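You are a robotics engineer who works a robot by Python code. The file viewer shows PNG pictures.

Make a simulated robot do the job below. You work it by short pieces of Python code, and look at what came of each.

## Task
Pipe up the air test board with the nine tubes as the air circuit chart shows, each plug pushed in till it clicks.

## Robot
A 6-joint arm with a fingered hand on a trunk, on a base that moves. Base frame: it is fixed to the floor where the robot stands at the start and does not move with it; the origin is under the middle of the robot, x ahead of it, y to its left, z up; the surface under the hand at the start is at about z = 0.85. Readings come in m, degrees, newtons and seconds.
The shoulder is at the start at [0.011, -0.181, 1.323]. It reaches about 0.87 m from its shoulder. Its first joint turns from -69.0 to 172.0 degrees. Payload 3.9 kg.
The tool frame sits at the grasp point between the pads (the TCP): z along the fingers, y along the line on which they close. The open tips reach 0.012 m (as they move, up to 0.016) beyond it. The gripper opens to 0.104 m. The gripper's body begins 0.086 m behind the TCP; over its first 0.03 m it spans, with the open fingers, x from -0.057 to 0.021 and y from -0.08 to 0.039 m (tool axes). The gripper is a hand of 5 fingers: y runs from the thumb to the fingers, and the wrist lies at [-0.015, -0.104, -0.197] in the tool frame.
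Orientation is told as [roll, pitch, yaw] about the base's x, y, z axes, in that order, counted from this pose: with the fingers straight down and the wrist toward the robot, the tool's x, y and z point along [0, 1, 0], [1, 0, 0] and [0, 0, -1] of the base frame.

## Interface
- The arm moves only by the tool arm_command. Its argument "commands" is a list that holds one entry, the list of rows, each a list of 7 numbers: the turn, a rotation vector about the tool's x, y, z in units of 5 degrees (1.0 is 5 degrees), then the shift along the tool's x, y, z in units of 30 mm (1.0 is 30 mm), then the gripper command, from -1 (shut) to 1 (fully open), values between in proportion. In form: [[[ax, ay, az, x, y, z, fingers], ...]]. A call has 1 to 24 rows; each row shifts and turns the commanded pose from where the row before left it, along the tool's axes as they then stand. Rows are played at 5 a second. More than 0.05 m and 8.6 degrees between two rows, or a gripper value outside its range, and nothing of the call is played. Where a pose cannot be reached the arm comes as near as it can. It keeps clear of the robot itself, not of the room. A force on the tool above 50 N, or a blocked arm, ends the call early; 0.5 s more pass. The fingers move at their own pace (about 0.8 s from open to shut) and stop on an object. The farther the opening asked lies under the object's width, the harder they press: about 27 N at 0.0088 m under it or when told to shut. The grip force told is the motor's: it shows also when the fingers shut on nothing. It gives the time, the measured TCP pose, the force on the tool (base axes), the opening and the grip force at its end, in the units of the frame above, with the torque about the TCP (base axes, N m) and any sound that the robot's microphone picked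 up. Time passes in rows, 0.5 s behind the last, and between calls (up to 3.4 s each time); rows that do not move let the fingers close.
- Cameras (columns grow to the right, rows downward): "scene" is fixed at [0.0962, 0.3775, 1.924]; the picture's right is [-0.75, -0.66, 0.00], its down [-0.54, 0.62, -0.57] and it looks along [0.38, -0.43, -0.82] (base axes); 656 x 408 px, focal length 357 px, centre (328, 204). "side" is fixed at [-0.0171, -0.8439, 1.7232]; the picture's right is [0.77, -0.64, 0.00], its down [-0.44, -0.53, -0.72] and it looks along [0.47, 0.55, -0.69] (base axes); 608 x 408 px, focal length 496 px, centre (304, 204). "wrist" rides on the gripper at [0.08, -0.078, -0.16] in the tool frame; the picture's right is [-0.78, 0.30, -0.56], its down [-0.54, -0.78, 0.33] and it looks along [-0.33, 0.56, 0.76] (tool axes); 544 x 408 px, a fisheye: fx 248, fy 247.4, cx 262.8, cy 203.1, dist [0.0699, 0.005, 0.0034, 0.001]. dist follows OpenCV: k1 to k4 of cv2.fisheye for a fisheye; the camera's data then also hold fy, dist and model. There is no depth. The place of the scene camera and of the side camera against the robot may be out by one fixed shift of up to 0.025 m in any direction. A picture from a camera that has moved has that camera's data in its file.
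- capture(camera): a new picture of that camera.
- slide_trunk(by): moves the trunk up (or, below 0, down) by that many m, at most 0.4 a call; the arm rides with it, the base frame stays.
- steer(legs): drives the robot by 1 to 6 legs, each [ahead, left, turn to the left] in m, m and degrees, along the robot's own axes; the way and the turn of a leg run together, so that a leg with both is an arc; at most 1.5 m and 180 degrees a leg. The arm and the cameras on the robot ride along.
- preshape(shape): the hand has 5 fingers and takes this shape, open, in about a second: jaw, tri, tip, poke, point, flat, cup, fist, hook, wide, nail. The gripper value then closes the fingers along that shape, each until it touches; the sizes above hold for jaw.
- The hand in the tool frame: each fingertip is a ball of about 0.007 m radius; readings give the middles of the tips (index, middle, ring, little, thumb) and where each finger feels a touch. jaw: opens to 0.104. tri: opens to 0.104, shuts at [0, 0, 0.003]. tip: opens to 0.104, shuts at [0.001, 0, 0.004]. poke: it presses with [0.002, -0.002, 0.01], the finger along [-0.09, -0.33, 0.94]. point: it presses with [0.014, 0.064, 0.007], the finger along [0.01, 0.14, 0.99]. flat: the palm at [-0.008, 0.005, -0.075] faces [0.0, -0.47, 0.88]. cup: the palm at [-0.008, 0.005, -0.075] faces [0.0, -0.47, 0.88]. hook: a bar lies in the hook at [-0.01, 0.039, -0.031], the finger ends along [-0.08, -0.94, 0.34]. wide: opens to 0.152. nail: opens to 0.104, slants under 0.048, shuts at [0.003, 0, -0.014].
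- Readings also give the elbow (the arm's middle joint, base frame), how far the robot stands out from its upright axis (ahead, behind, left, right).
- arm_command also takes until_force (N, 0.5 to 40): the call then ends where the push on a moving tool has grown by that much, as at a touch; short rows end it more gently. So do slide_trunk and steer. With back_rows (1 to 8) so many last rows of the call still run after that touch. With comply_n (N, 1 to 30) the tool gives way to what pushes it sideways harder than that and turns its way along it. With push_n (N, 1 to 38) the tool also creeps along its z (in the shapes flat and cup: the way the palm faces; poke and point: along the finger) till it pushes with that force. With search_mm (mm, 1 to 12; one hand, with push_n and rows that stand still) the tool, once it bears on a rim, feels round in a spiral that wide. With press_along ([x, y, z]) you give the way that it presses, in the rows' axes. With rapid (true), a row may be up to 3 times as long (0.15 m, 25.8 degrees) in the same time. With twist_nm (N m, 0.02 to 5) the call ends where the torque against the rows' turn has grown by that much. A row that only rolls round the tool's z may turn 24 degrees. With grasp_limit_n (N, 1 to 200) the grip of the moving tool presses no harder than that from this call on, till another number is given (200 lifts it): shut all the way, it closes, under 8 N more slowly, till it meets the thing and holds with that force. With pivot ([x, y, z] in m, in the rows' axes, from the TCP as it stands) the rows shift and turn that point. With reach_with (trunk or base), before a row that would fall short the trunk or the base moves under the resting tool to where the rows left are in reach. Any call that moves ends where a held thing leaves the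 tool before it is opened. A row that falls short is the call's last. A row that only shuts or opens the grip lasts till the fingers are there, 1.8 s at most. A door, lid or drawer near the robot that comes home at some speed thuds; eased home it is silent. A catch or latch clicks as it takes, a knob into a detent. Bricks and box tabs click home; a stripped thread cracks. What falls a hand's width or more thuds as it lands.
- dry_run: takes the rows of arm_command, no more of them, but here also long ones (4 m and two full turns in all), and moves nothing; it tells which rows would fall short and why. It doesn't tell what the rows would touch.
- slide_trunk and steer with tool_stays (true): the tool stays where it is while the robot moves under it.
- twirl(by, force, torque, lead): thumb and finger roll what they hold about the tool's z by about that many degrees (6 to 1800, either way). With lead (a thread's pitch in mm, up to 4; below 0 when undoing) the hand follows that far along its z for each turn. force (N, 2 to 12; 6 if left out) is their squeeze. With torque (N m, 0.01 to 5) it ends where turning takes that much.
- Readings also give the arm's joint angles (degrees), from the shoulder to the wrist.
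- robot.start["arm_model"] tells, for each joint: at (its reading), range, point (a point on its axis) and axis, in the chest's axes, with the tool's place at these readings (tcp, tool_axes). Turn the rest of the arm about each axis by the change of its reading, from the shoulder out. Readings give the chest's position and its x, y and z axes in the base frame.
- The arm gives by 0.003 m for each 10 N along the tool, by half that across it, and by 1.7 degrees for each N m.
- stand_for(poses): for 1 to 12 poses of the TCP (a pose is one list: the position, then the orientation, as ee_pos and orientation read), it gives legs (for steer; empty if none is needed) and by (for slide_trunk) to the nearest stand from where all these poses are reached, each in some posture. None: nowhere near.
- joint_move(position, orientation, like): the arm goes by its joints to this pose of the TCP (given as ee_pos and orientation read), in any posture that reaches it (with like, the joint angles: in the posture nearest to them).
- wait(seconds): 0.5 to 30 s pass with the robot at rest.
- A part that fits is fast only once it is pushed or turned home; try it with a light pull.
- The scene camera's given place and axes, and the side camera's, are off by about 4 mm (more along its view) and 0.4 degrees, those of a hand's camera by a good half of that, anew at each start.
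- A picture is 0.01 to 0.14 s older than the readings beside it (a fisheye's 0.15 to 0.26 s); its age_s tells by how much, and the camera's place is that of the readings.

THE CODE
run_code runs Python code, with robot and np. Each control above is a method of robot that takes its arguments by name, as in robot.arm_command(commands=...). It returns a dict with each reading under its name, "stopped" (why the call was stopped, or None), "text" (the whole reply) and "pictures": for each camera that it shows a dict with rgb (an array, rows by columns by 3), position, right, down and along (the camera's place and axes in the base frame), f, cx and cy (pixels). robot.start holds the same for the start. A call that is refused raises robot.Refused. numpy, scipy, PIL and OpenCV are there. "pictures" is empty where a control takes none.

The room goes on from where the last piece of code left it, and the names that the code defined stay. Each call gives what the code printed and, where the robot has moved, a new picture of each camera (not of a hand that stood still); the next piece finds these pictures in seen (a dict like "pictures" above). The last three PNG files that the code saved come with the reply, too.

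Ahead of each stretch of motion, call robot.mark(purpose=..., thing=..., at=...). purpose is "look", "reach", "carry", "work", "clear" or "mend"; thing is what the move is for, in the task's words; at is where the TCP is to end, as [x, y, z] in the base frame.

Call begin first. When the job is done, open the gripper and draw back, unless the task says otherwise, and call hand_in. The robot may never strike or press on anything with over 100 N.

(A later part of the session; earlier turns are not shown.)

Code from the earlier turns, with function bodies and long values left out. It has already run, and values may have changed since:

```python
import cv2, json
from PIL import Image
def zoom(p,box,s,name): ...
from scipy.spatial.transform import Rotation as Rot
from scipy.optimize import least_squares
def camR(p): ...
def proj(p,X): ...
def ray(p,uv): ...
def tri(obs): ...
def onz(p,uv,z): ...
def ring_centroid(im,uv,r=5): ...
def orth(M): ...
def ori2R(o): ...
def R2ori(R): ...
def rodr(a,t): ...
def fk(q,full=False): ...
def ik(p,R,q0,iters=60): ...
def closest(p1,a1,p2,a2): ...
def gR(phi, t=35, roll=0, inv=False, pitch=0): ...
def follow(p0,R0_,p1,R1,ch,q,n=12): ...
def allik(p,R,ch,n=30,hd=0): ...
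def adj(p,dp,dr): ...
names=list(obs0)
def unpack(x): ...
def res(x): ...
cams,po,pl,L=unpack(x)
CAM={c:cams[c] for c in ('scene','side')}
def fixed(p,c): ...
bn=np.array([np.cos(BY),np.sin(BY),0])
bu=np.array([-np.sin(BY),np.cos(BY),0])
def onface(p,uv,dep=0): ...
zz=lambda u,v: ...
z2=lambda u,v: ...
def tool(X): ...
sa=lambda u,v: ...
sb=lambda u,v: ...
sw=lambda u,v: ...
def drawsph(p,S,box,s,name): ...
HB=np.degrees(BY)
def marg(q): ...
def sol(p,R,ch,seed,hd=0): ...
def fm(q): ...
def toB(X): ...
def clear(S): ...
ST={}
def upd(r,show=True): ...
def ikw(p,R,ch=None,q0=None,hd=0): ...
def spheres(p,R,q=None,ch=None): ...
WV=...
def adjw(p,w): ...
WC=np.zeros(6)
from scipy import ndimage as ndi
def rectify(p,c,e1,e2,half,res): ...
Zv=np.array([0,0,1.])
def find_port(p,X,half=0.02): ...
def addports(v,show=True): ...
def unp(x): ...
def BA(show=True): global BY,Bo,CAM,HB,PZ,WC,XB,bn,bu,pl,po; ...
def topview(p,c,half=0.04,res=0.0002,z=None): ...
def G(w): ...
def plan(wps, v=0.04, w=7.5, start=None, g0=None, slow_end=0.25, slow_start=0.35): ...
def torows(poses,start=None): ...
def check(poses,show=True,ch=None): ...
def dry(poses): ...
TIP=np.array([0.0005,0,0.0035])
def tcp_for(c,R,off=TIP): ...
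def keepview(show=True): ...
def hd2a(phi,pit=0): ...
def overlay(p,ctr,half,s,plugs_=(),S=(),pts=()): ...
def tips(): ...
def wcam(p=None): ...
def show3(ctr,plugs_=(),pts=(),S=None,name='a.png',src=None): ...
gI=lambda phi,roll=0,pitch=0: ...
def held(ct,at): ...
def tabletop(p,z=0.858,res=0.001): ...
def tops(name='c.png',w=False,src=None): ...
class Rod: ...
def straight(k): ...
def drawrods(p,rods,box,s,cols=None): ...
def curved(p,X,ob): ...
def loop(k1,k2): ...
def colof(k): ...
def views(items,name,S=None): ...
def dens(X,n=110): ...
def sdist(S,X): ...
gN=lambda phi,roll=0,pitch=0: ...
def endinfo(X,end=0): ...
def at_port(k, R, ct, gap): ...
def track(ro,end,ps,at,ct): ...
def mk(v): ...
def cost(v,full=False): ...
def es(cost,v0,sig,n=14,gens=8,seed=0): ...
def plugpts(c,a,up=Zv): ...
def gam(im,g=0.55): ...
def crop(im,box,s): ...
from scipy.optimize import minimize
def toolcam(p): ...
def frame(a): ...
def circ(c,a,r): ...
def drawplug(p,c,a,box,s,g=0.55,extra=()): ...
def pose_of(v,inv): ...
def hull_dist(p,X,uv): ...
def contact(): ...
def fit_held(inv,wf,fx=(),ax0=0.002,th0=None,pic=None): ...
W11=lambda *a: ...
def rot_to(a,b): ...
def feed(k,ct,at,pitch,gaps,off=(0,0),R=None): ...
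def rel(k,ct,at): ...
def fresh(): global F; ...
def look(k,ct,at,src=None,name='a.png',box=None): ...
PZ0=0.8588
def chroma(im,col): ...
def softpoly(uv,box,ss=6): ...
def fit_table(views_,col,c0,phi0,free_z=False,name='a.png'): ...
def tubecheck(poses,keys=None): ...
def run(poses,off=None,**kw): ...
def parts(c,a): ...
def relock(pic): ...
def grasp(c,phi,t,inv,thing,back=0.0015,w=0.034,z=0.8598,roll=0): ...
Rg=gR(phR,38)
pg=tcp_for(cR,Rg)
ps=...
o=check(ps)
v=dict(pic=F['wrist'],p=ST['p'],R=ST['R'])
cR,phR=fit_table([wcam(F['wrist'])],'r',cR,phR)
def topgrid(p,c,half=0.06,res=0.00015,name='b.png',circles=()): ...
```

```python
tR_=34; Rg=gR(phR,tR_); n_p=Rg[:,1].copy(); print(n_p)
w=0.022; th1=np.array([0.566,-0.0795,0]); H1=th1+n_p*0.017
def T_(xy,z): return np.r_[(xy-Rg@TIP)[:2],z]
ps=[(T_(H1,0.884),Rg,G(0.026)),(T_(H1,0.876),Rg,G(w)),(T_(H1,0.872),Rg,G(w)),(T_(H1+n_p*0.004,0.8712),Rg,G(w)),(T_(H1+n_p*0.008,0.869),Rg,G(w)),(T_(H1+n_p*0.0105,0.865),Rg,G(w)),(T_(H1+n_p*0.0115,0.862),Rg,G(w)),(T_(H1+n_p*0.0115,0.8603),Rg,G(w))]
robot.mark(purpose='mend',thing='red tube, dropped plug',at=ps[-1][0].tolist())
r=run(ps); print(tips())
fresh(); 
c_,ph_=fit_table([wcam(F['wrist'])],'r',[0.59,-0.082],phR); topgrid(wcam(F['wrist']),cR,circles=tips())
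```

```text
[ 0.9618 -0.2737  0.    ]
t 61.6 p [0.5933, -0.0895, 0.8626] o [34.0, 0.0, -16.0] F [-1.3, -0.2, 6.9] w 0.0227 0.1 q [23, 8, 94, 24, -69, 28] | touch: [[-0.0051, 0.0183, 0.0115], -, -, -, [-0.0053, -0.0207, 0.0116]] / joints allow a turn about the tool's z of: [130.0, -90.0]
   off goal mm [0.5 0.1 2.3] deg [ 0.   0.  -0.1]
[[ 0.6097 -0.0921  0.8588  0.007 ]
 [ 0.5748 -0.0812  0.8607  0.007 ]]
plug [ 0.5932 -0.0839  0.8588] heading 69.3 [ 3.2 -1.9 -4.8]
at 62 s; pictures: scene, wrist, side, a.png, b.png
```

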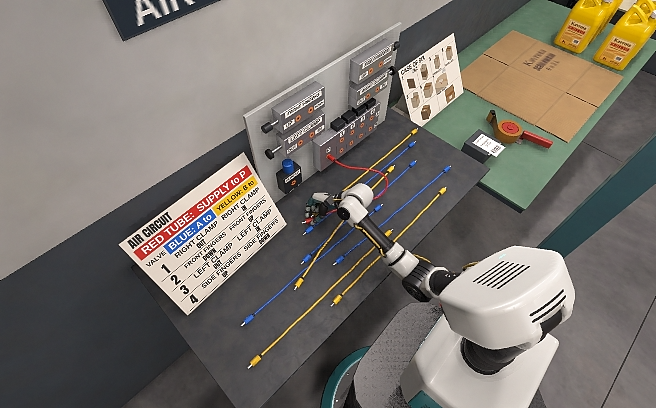

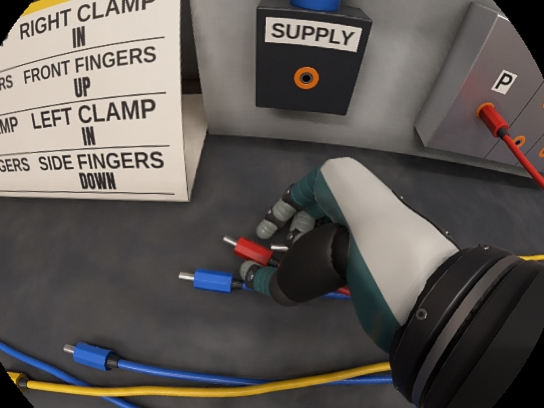

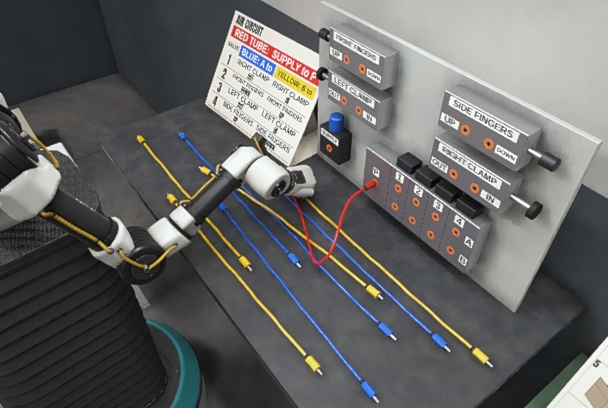

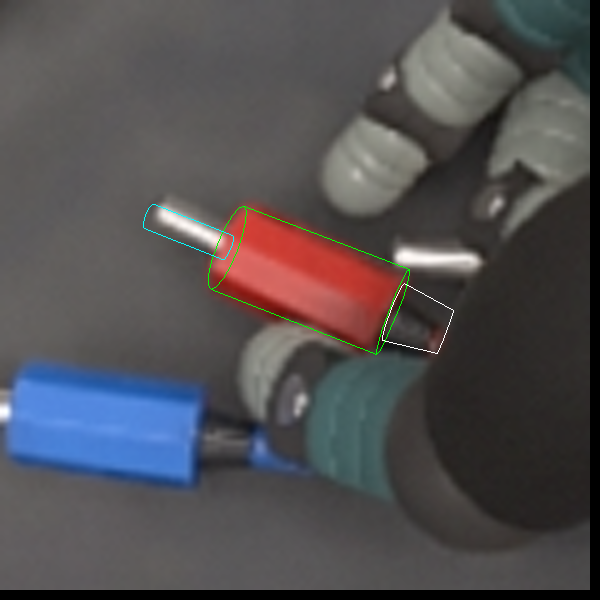

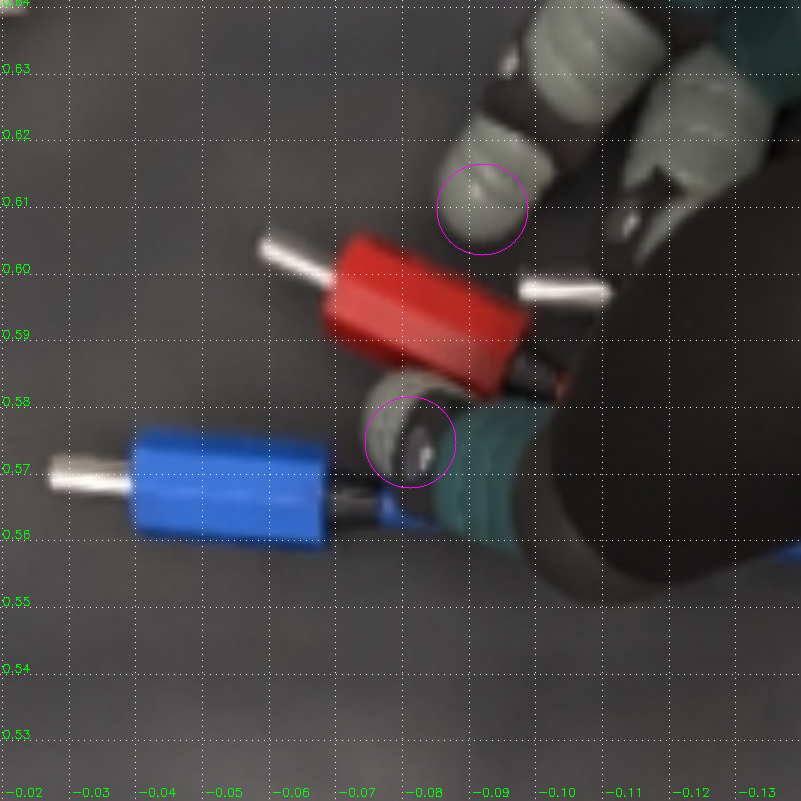

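```python
R2=rodr(Zv,np.radians(-5))@ST['R']; p2=ST['p']+hd2a(69)*0.001+Zv*0.0006
r=run([(p2,R2,G(0.018)),(p2,R2,-1),(p2,R2,-1)]); print(r['fingertips'][0],r['fingertips'][4],ST['p']+ST['R']@contact())
fresh()
def fit_heldN(pic,col,th0,name='a.png',ax0=0.002,box=(205,215,290,275),draw=True):
    tc=toolcam(pic); cp=contact(); x0,y0,x1,y1=box; im=pic['rgb'][y0:y1,x0:x1].astype(float)
    m={'r':(im[...,0]-im[...,1]),'y':(im[...,0]+im[...,1])/2-im[...,2],'b':im[...,2]-(im[...,0]+im[...,1])/2}[col]
    core=softpoly(proj(tc,parts(*pose_of([1,0,4,th0,0],False))['body']),box)>0.9
    m=np.clip((m-8)/(0.62*np.percentile(m[core],75)-8),0,1)
    yy,xx=np.mgrid[y0:y1,x0:x1]+0.5
    ft=np.array(ST['r']['fingertips'])[4]; tu=proj(tc,ft)[0]
    occ=(np.hypot(xx-tu[0],yy-tu[1])<13.5)|((xx>tu[0])&(yy>tu[1]-14+(xx-tu[0])*0.25))|(xx>276)
    W_=~occ
    def cost(v):
        c,a=pose_of(v,False); pr=parts(c,a); d=c-cp
        body=softpoly(proj(tc,pr['body']),box)*(1-softpoly(proj(tc,pr['stem']),box))
        e=(((ndi.gaussian_filter(body,0.7)-m)**2)*W_).sum()/1.5
        return e+((d@a-ax0)/0.003)**2+(((d-a*(d@a))/[0.0015,0.0006,0.0015])**2).sum()+(v[4]/5)**2
    v=np.array([1,0,4,th0,0.])
    for st in (2,0.8):
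        v=minimize(cost,v,method='Nelder-Mead',options=dict(initial_simplex=np.r_[[v],v+np.diag([st,st/2,st,4*st,2*st])],xatol=0.05,fatol=0.02)).x
    c,a=pose_of(v,False); d=c-cp; dn=np.cross(a,[0,1,0]); 
    print('held',v.round(1),'axial %.1f, below contact %.1f mm'%(d@a*1000,d@dn*1000))
    if draw: Image.fromarray(drawplug(tc,c,a,box,14,0.7,[cp])).save(name)
    return c,a
ct,at=fit_heldN(F['wrist'],'r',34)
```

```text
t 62.9 p [0.595, -0.0898, 0.8621] o [34.1, 0.1, -20.5] F [-1.6, -0.4, 2.6] w 0.0162 26.9 q [22, 6, 95, 19, -68, 33] | mean force: [-0.5, 0.24, 2.47] / touch: [[0.002, 0.0067, 0.0031], -, -, -, [-0.0002, -0.0083, 0.0033]] / joints allow a turn about the tool's z of: [130.0, -110.0]
   off goal mm [ 1.3 -1.2 -1.1] deg [0.1 0.1 0.5]
[0.0009, 0.0108, 0.0032] [0.0007, -0.0129, 0.0027] [ 0.5951 -0.0871  0.86  ]
held [ 5.1 -0.2  3.2 22.3 -0.5] axial 3.9, below contact -1.6 mm
at 63 s; pictures: scene, wrist, side, a.png
```

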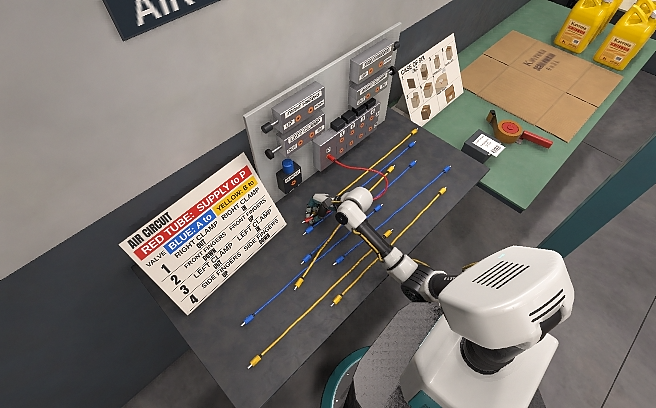

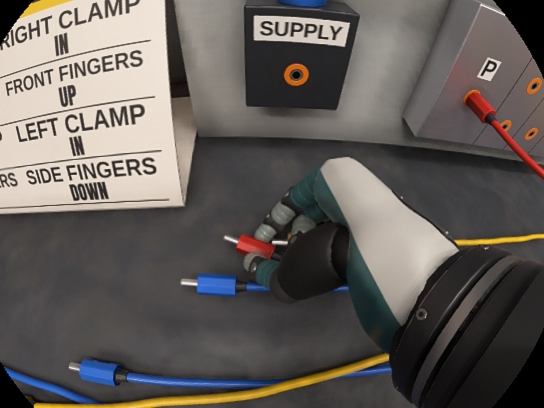

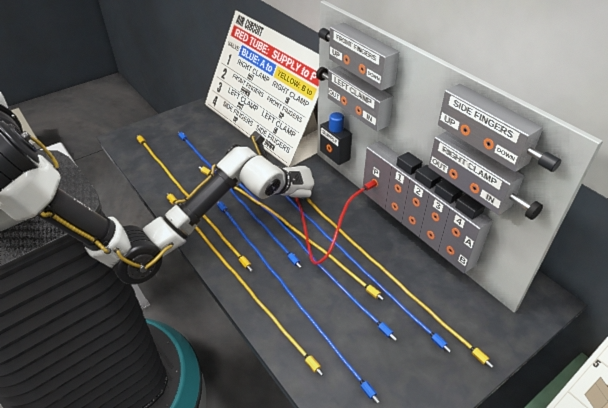

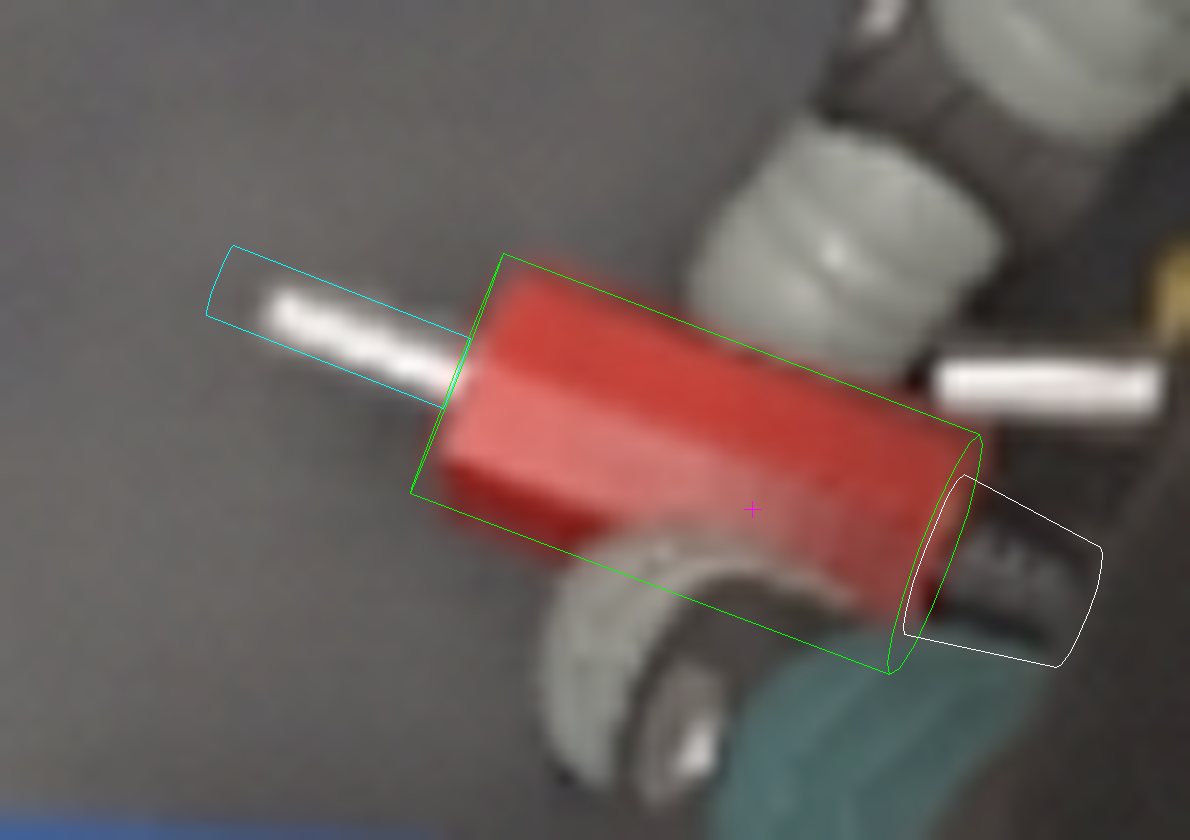

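```python
wA=F['wrist']
p0=ST['p']; robot.mark(purpose='carry',thing='red tube plug to SUPPLY',at=(po['S']-bn*0.04).tolist())
ps=plan([(p0+[0,0,0.02],ST['R'],-1),(p0+[0.003,-0.002,0.035],gR(60,34),-1)],v=0.02,slow_end=0.5)
r=run(ps); print(r['fingertips'][0],r['fingertips'][4]); fresh()
bxN=(210,205,295,285)
Image.fromarray(np.hstack([crop(p['rgb'],bxN,11) for p in (wA,F['wrist'])])).save('a.png')
```

```text
t 64.1 p [0.5989, -0.0919, 0.8932] o [34.0, 0.2, -30.1] F [-0.2, -0.5, 0.0] w 0.0141 12.3 q [23, 2, 99, 7, -71, 42] | touch: [[0.0012, 0.0061, 0.0026], -, -, -, [-0.0011, -0.0086, 0.0029]] / joints allow a turn about the tool's z of: [90.0, -140.0]
   off goal mm [ 0.9 -0.1 -3.9] deg [ 0.1  0.2 -0.1]
[0.0009, 0.0108, 0.0032] [-0.0009, -0.0127, 0.0019]
at 64 s; pictures: scene, wrist, side, a.png
```

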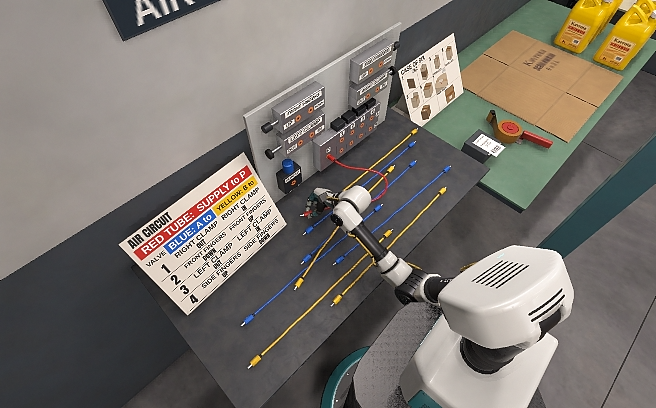

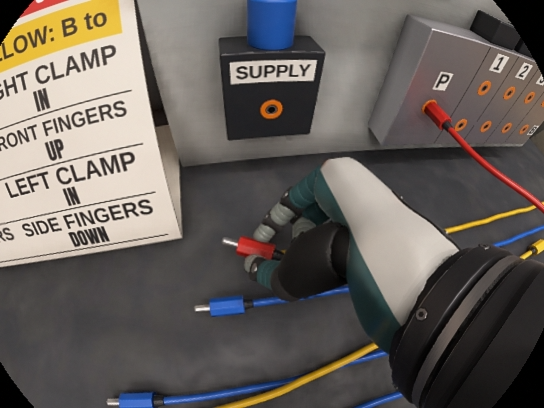

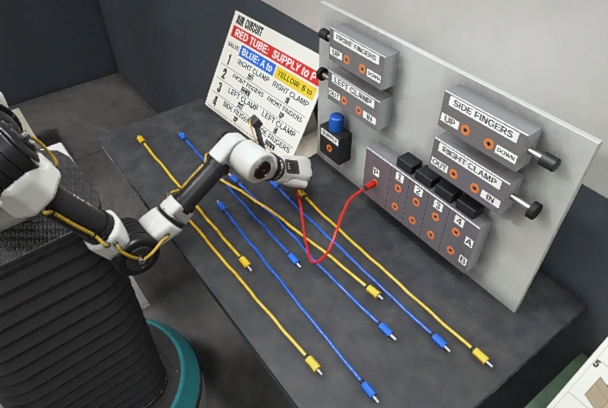

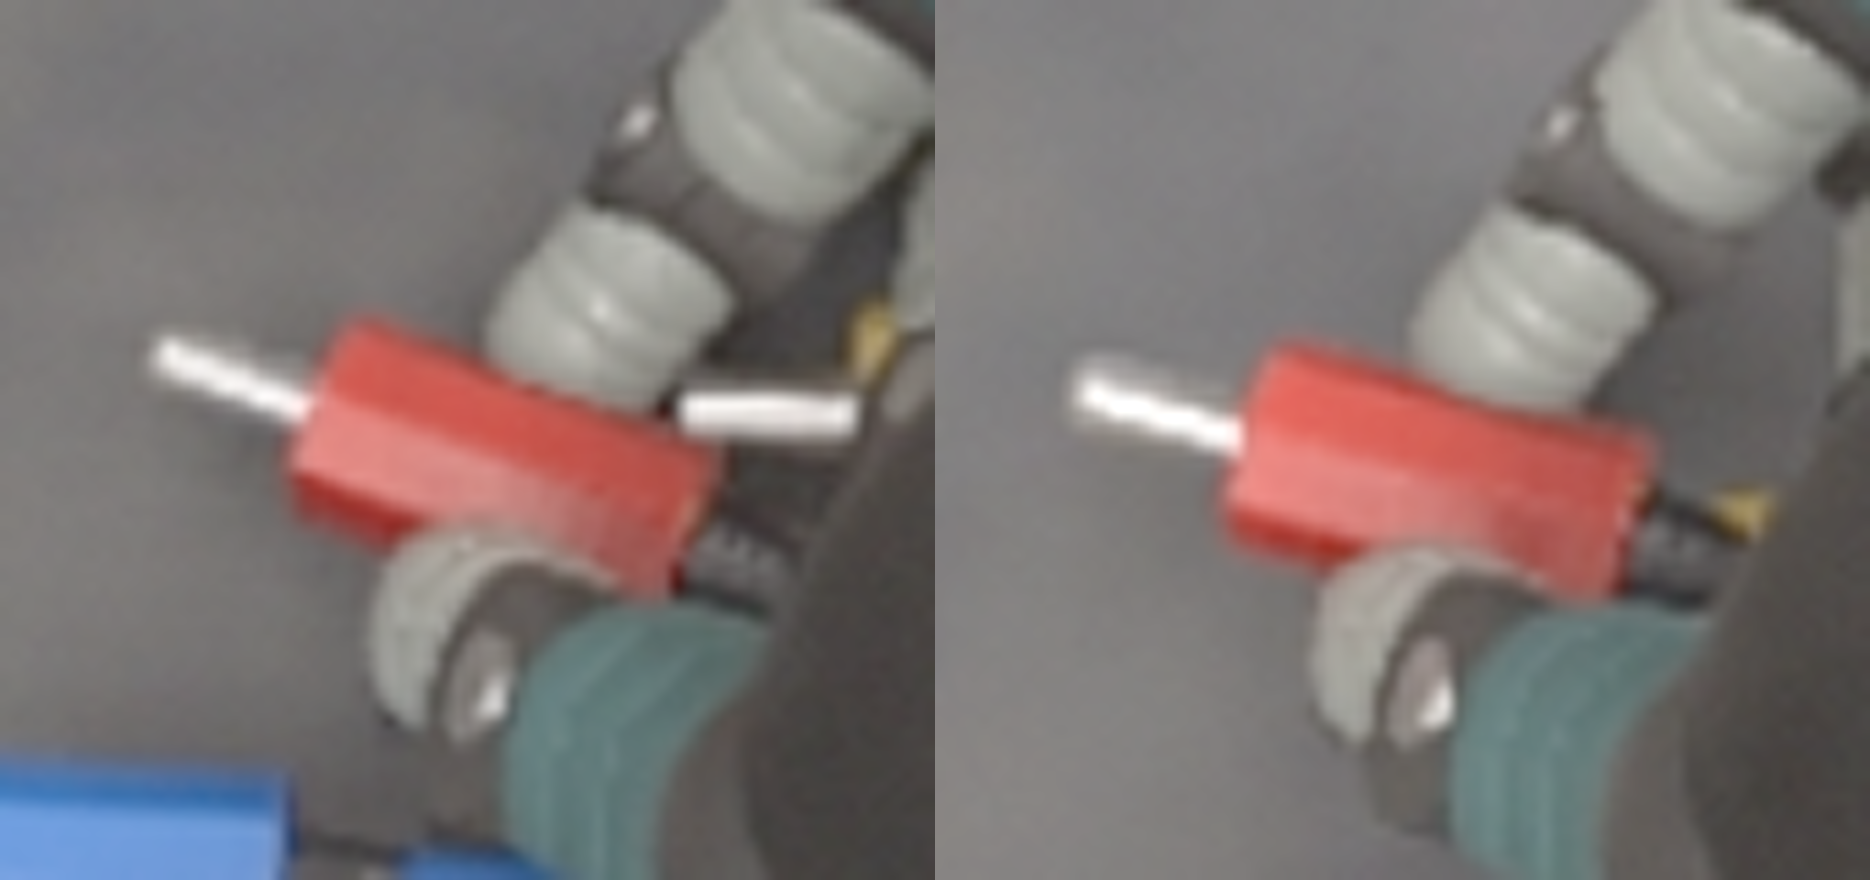

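```python
CN=np.array([0.0035,-0.0008,0.0048]); AN=hd=np.array([np.cos(np.radians(33)),0,np.sin(np.radians(33))])
Rs=gR(HB,33,-5)
ps=plan([(np.array([0.607,-0.105,0.945]),gR(30,33),-1),(at_port('S',Rs,CN,0.032),Rs,-1),(at_port('S',Rs,CN,0.012),Rs,-1)],v=0.025,w=7)
o=check(ps); dry(ps)
r=run(ps); print(r['fingertips'][0],r['fingertips'][4])
```

```text
rows 11 ikerr 0.0000 limit margin 8 maxdq 8 board 0.044 table 0.029 min j4 66 min|j6| 72 end [42, -14, 66, -58, -82, 106]
would fall short: row 7, 8, 9, 10, 11 (row 7: the arm would meet the robot's body; short by 0.007 m and 7.0 degrees; another posture of the arm reaches the last pose; with reach_with the robot looks for a place from which the rows are in reach)
fingertips at the last pose, as now bent (base frame): [[0.649, -0.129, 0.953], [0.608, -0.109, 1.0], [0.591, -0.107, 0.995], [0.578, -0.105, 0.993], [0.648, -0.105, 0.951]]
t 65.9 p [0.6122, -0.1038, 0.9448] o [32.6, -1.7, -67.2] F [-0.8, 0.2, 0.0] w 0.0138 12.5 q [29, -13, 93, -37, -76, 74] | touch: [[0.0013, 0.0074, 0.0041], -, -, -, [-0.0003, -0.0074, 0.0032]] / out of reach, approached as far as the arm can: row 7 (row 7: the arm would meet the robot's body; short by 0.006 m and 7.0 degrees) / joints allow a turn about the tool's z of: [70.0, -200.0]
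   off goal mm [-37.4  14.6  -6.9] deg [ 3.2  1.  26.4]
[0.001, 0.0114, 0.0028] [0.0012, -0.0129, 0.0014]
at 66 s; pictures: scene, wrist, side
```

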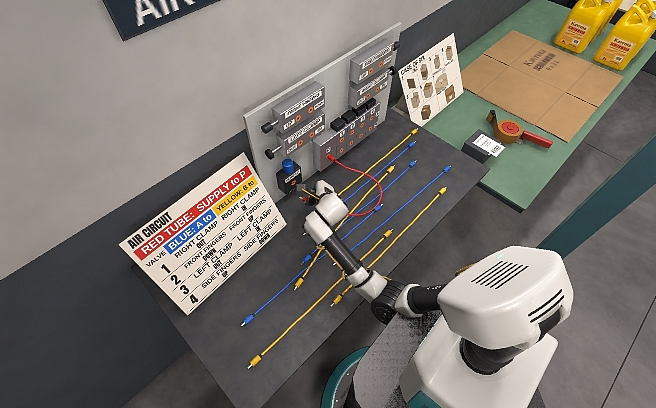

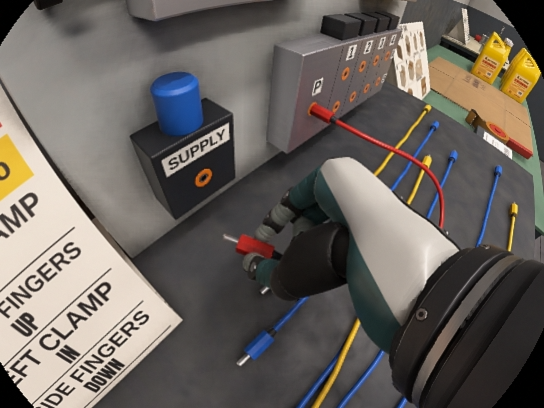

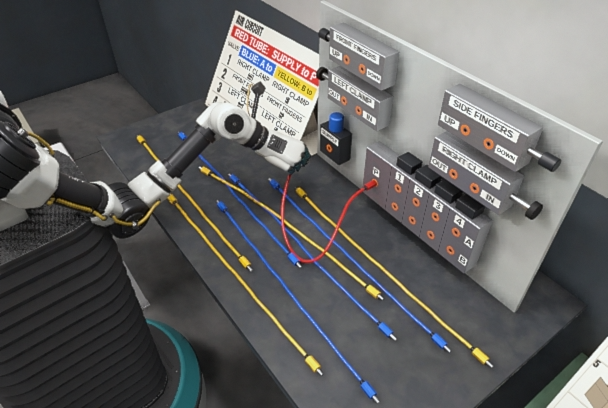

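```python
def dry(poses,quiet=False):
    rows=torows(poses)
    if len(rows)>24:
        idx=np.unique(np.round(np.linspace(0,len(poses)-1,24)).astype(int)); rows=torows([poses[i] for i in idx])
    t=robot.dry_run(commands=[rows])['text'].split('\n')[0]; ok=t.startswith('every row')
    if not ok or not quiet: print(t)
    return ok
def go(poses,minb=0.004,**kw):
    o=check(poses)
    if o[:,0].max()>0.002 or o[:,3].min()<minb or o[:,4].min()<0.0 or not dry(poses,True): print('NOT RUN'); return None
    return run(poses,**kw)
Rs=gR(HB,33,20)
ps=plan([(at_port('S',Rs,CN,0.036)+[0,0.004,0],gR(6,33,15),-1),(at_port('S',Rs,CN,0.010),Rs,-1)],v=0.025,w=7)
r=go(ps)
```

```text
rows 7 ikerr 0.0000 limit margin 11 maxdq 6 board 0.042 table 0.057 min j4 76 min|j6| 78 end [43, -8, 76, -29, -91, 106]
t 68.0 p [0.6505, -0.123, 0.9514] o [33.2, 20.1, -93.6] F [0.0, -0.6, -0.1] w 0.0137 12.2 q [43, -8, 77, -29, -92, 106] | touch: [[-0.0004, 0.0077, 0.004], -, -, -, [0.0, -0.0077, 0.0037]] / joints allow a turn about the tool's z of: [70.0, -270.0]
   off goal mm [-1.  -3.6  0.2] deg [ 0.1 -0.2 -0. ]
at 68 s; pictures: scene, wrist, side
```

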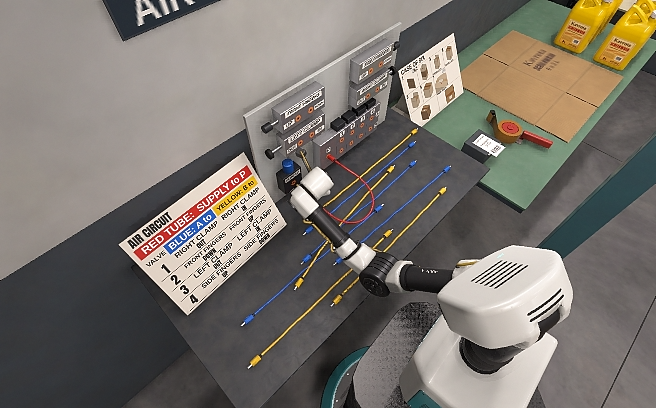

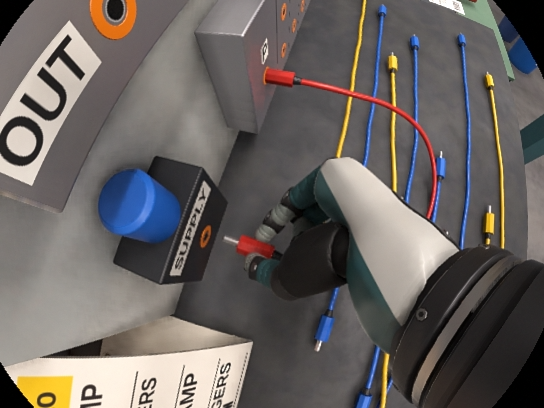

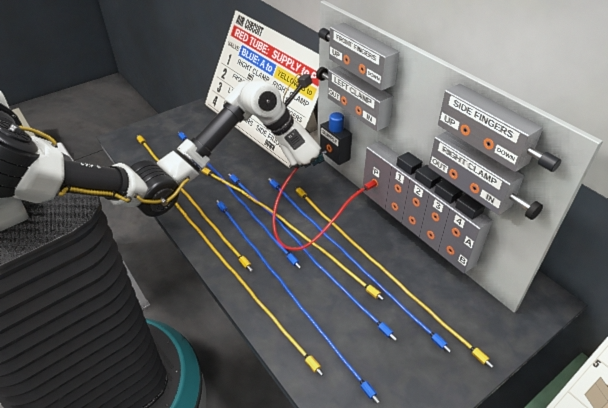

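```python
fresh(); relock(F['wrist'])
bxN=(195,205,285,285)
def look(k,ct,at,src=None,name='a.png',box=None,raw='b.png'):
    src=fresh() if src is None else src; ims=[]; rw=[]
    box=box or ((215,205,295,285) if at[0]<0 else (200,205,280,285))
    port_t=ST['R'].T@(po[k]-ST['p'])
    ims.append(drawplug(toolcam(src['wrist']),ct,at,box,9,0.6,[port_t])); rw.append(cv2.resize(gam(src['wrist']['rgb'][box[1]:box[3],box[0]:box[2]],0.6),None,fx=9,fy=9,interpolation=cv2.INTER_CUBIC))
    LK['wrist']=(box[0],box[1],9,0); x=720
    for cam,h in (('scene',12),('side',20)):
        u,v=proj(CAM[cam],po[k]-bn*0.018)[0]; bb=(int(u-h),int(v-h),int(u-h)+2*h,int(v-h)+2*h); s=600//(2*h)
        im=drawplug(fixed(src[cam],cam),*held(ct,at),bb,s,0.8,[po[k]]); ims.append(np.vstack([im,np.zeros((120,600,3),np.uint8)]))
        rw.append(np.vstack([cv2.resize(gam(src[cam]['rgb'][bb[1]:bb[3],bb[0]:bb[2]],0.8),None,fx=s,fy=s,interpolation=cv2.INTER_CUBIC),np.zeros((120,600,3),np.uint8)]))
        LK[cam]=(bb[0],bb[1],s,x); x+=600
    Image.fromarray(np.vstack([np.hstack(rw),np.hstack(ims)])).save(name)
LK={}
def px(cam,*uv):
    x0,y0,s,ox=LK[cam]; a=np.array(uv,float); a=a.copy(); a[...,0]-=ox; return np.squeeze(a/s+[x0,y0])
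look('S',CN,AN,F)
```

```text
at 68 s; pictures: a.png
```

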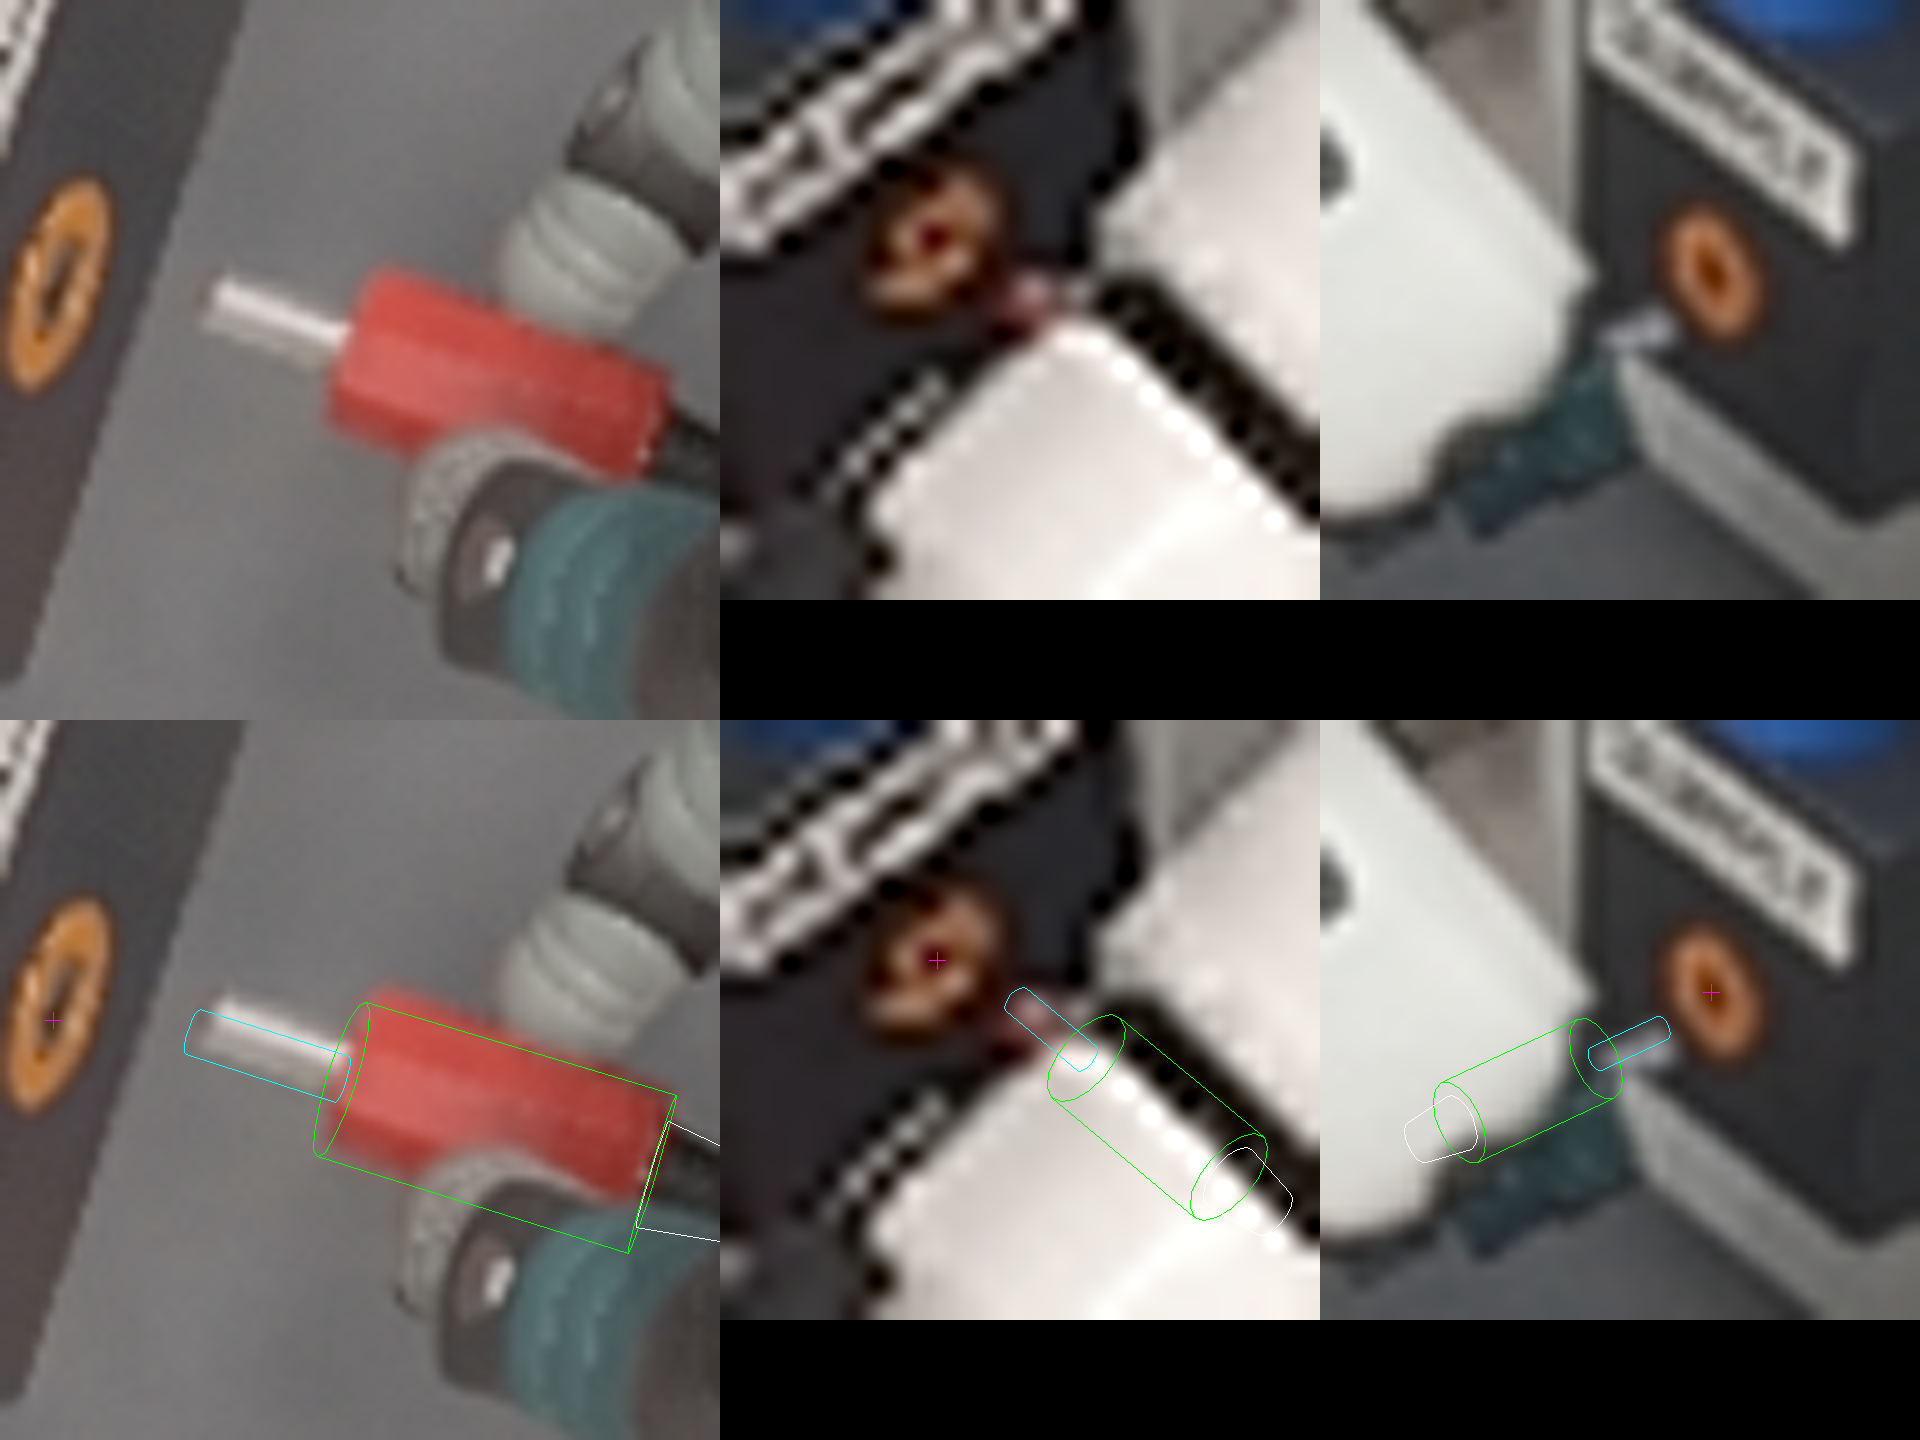

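```python
TL=0.0282
def aim(k,inv,wf,fx=(),th0=None,ax0=0.002,portuv=None,sth=8):
    pic=F['wrist']; relock(pic); tc=toolcam(pic); cp=contact(); p0,R_=ST['p'].copy(),ST['R'].copy()
    v=dict(pic=pic,p=p0,R=R_); addports(v,False); ob=dict(v['obs'])
    if portuv is not None: ob[k]=portuv
    th0=th0 or (45 if inv else 34)
    def res(u):
        v=u-100; c,a=pose_of(v,inv); pr=parts(c,a); d=c-cp; p=p0+v[5:8]*0.001; R=Rot.from_rotvec(v[8:11]*0.001).as_matrix()@R_
        e=[(d@a-ax0)/0.002,*((d-a*(d@a))/[0.0012,0.0007,0.0012]),v[4]/4,(v[3]-th0)/sth,*(v[5:8]/1.2),*(v[8:11]/2.5)]
        for kk,uv in wf.items():
            if kk in pr: e+=list(hull_dist(tc,pr[kk],np.atleast_2d(uv))/0.6)
            else: e+=list((proj(tc,c+a*kk)[0]-uv)/0.6)
        for kk,uv in ob.items(): e+=list((proj(tc,R.T@(po[kk]-p))[0]-uv)/0.5)
        for cam,s_,uv in fx: e+=list((proj(CAM[cam],p+R@(c+a*s_))[0]-uv)/0.45)
        return np.array(e)
    s=least_squares(res,np.r_[0,0,3,th0,0,np.zeros(6)]+100.,diff_step=1e-3,loss='soft_l1'); v=s.x-100
    c,a=pose_of(v,inv); ST['p']=p0+v[5:8]*0.001; ST['R']=Rot.from_rotvec(v[8:11]*0.001).as_matrix()@R_
    aw=ST['R']@a
    print('fit',v[:8].round(1),'ports',list(ob),'maxres %.1f'%np.abs(res(s.x)).max(),'| tip (n,u,z) mm',rel(k,c,a),'pitch %.1f yaw %.1f'%(np.degrees(np.arcsin(aw[2])),np.degrees(np.arctan2(aw[1],aw[0]))-HB))
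    look(k,c,a,F); return c,a
def rel(k,ct,at): return ((toB(ST['p']+ST['R']@(ct+at*TL))-toB(po[k]))[0]*1000).round(1)
ct,at=aim('S',False,{TL:px('wrist',(210,305)),0.0143:px('wrist',(345,348)),-0.0143:px('wrist',(652,432))},[('side',TL,px('side',(1672,327)))],portuv=px('wrist',(59,286)),ax0=0.003)
```

```text
fit [ 3.5  1.1  5.8 38.   1.2  0.1  1.4 -0.4] ports ['P', 'S'] maxres 1.5 | tip (n,u,z) mm [-12.8  -2.9  -4.1] pitch -5.0 yaw 0.5
at 68 s; pictures: a.png
```

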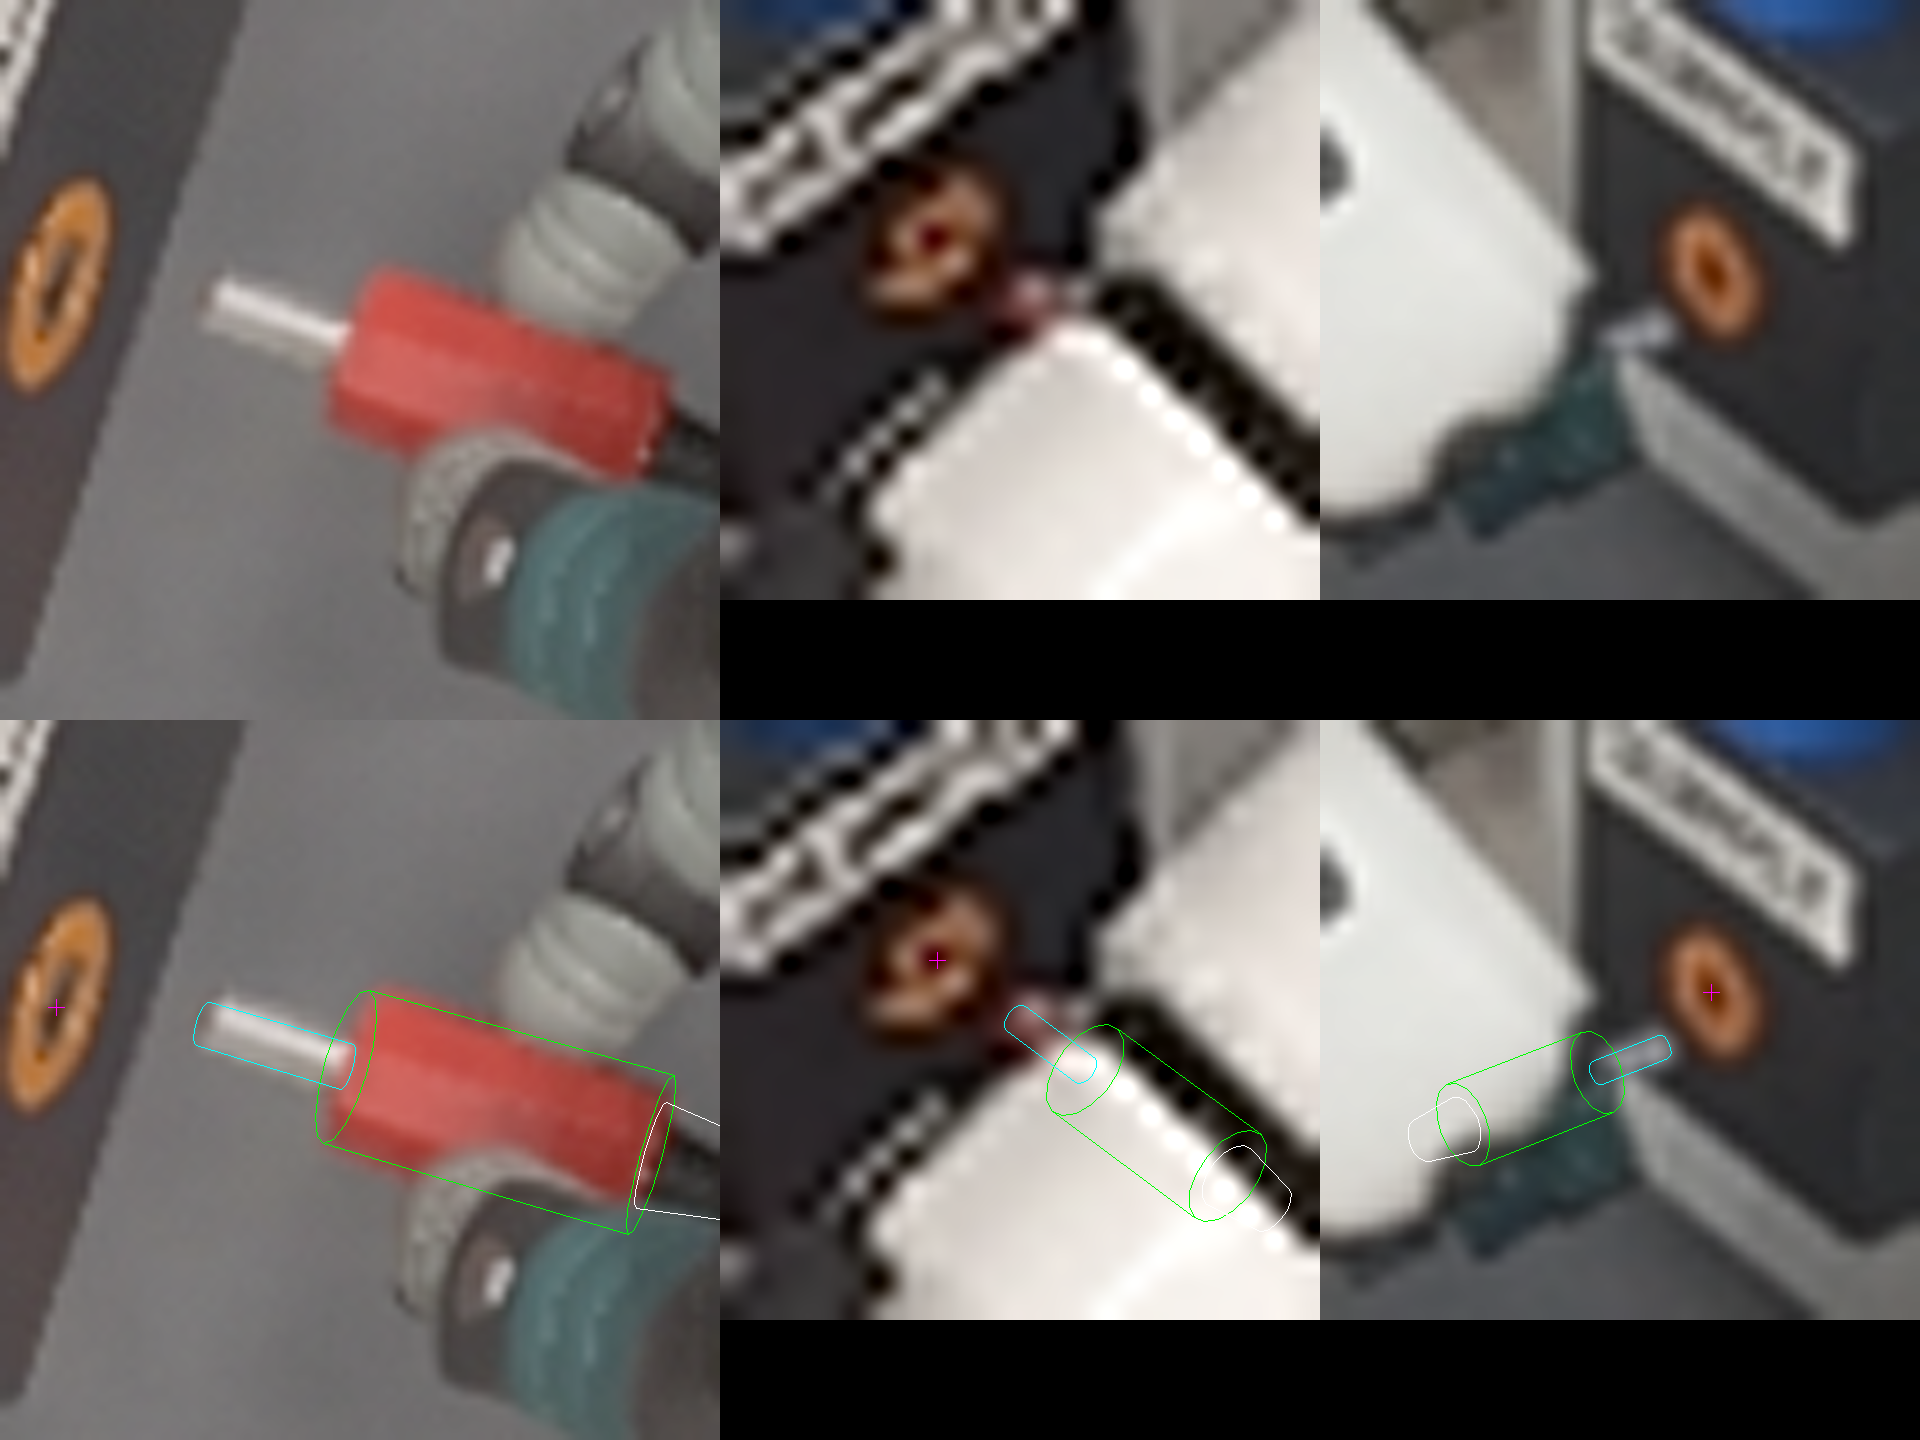

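```python
USED={'P'}
def addports(v,show=True):
    v['obs']={}; pa=adjw(v['pic'],WC)
    for k in names:
        if k in USED: continue
        b=find_port(pa,po[k])
        if b and np.linalg.norm(b[0]-proj(pa,po[k])[0])<7:
            v['obs'][k]=b[0]
            if show: print(k,(b[0]-proj(pa,po[k])[0]).round(1),end='; ')
    if show: print()
ct,at=aim('S',False,{TL:px('wrist',(210,305)),0.0143:px('wrist',(345,348)),-0.0143:px('wrist',(652,432))},[('side',TL,px('side',(1672,327)))],portuv=px('wrist',(59,286)),ax0=0.003)
def feed(k,ct,at,pitch,gaps,off=(0,0),R=None):
    R=ST['R'] if R is None else R
    R=rot_to(R@at,hd2a(HB,pitch))@R; out=[]
    for g in gaps:
        tip=po[k]-bn*g+bu*off[0]+Zv*off[1]; p=tip-R@(ct+at*TL)
        p=p+Zv*TL*np.sin(np.radians(pitch))*np.clip((-g-0.002)/0.008,0,1)
        out.append((p,R,-1))
    return out
def enter(k,ct,at,pitch,thing,off=(0,0)):
    g0=-rel(k,ct,at)[0]/1000
    ps=feed(k,ct,at,pitch,[max(0.004,g0*0.6),0.003,0.001,-0.001,-0.003,-0.006,-0.009],off)
    robot.mark(purpose='work',thing=thing,at=(ps[-1][0]+bn*0.005).tolist())
    o=check(ps+feed(k,ct,at,pitch,[-0.014],off))
    if o[:,3].min()<0.001 or not dry(ps,True): print('NOT RUN'); return None
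    r=run(ps,until_force=5); d=rel(k,ct,at); print('tip',d,'M',r['moment']); return d
def home(k,ct,at,over=0.014):
    d=rel(k,ct,at)[0]/1000; Fw=np.array(ST['r']['wrist_force']); lat=(Fw-bn*(Fw@bn))*0.0005; lat*=min(1,0.002/max(np.linalg.norm(lat),1e-9))
    p0,R_=ST['p'].copy(),ST['R'].copy(); L=0.0138+over-d-max(0,-Fw@bn)*0.0005; n=int(np.ceil(L/0.003))
    r=run([(p0+bn*L*(i+1)/n+lat*min(1,(i+1)/2),R_,-1) for i in range(n)],until_force=27); print('tip',rel(k,ct,at))
    return 'snap' in r['text'] or 'click' in r['text']
def pull(k,ct,at,thing,N=6):
    Fn=-np.array(ST['r']['wrist_force'])@bn; d=Fn*0.0007+N*0.00055; p0,R_=ST['p'].copy(),ST['R'].copy()
    robot.mark(purpose='work',thing='light pull on '+thing,at=p0.tolist())
    r=run([(p0-bn*d*s_,R_,-1) for s_ in (0.4,0.75,1)]); print('pull N %.1f'%(np.array(r['wrist_force'])@bn),'tip',rel(k,ct,at))
def insert(k,ct,at,pitch,thing,off=(0,0)):
    d=enter(k,ct,at,pitch,thing,off)
    if d is None or d[0]<3.5: print('DID NOT ENTER'); return False
    if not home(k,ct,at): print('NO SNAP'); return False
    pull(k,ct,at,thing); USED.add(k); return True
ok=insert('S',ct,at,-1.5,'red tube plug into SUPPLY')
```

```text
fit [ 3.4  1.1  5.9 38.2  1.3  0.3  1.2 -0.2] ports ['S'] maxres 1.5 | tip (n,u,z) mm [-12.6  -2.9  -4.1] pitch -5.2 yaw 0.6
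rows 8 ikerr 0.0000 limit margin 15 maxdq 4 board 0.019 table 0.093 min j4 71 min|j6| 85 end [45, -8, 71, -29, -85, 110]
t 70.4 p [0.6652, -0.1189, 0.9544] o [36.6, 20.2, -92.7] F [-1.6, 0.2, 0.2] w 0.0108 20.2 q [44, -8, 74, -30, -87, 109] | touch: [[-0.0005, 0.0054, 0.0035], -, -, -, [-0.0028, -0.0059, 0.0033]] / joints allow a turn about the tool's z of: [70.0, -260.0] / stopped in row 7: the force on the tool changed by as much as was asked; the commanded pose now lies on the row's line, as far along as the tool got
   off goal mm [-5.5  0.1  2. ] deg [0.2 0.4 0.3]
tip [ 3.5 -0.   1.1] M [-0.04, -0.03, 0.01]
t 73.0 p [0.6886, -0.1217, 0.9552] o [37.1, 20.4, -92.4] F [-2.8, 1.1, 0.1] w 0.0106 26.5 q [47, -8, 67, -29, -84, 110] | touch: [[0.0067, -0.0128, -0.006], -, -, -, -] / joints allow a turn about the tool's z of: [70.0, -230.0] / heard: thud / stopped in row 8: the held thing left the tool; the commanded pose is now the measured one
   off goal mm [-0.1 -1.4  0.7] deg [ 0.2 -0.5  0.1]
tip [27.1 -1.3  2.1]
NO SNAP
at 73 s; pictures: scene, wrist, side, a.png
```

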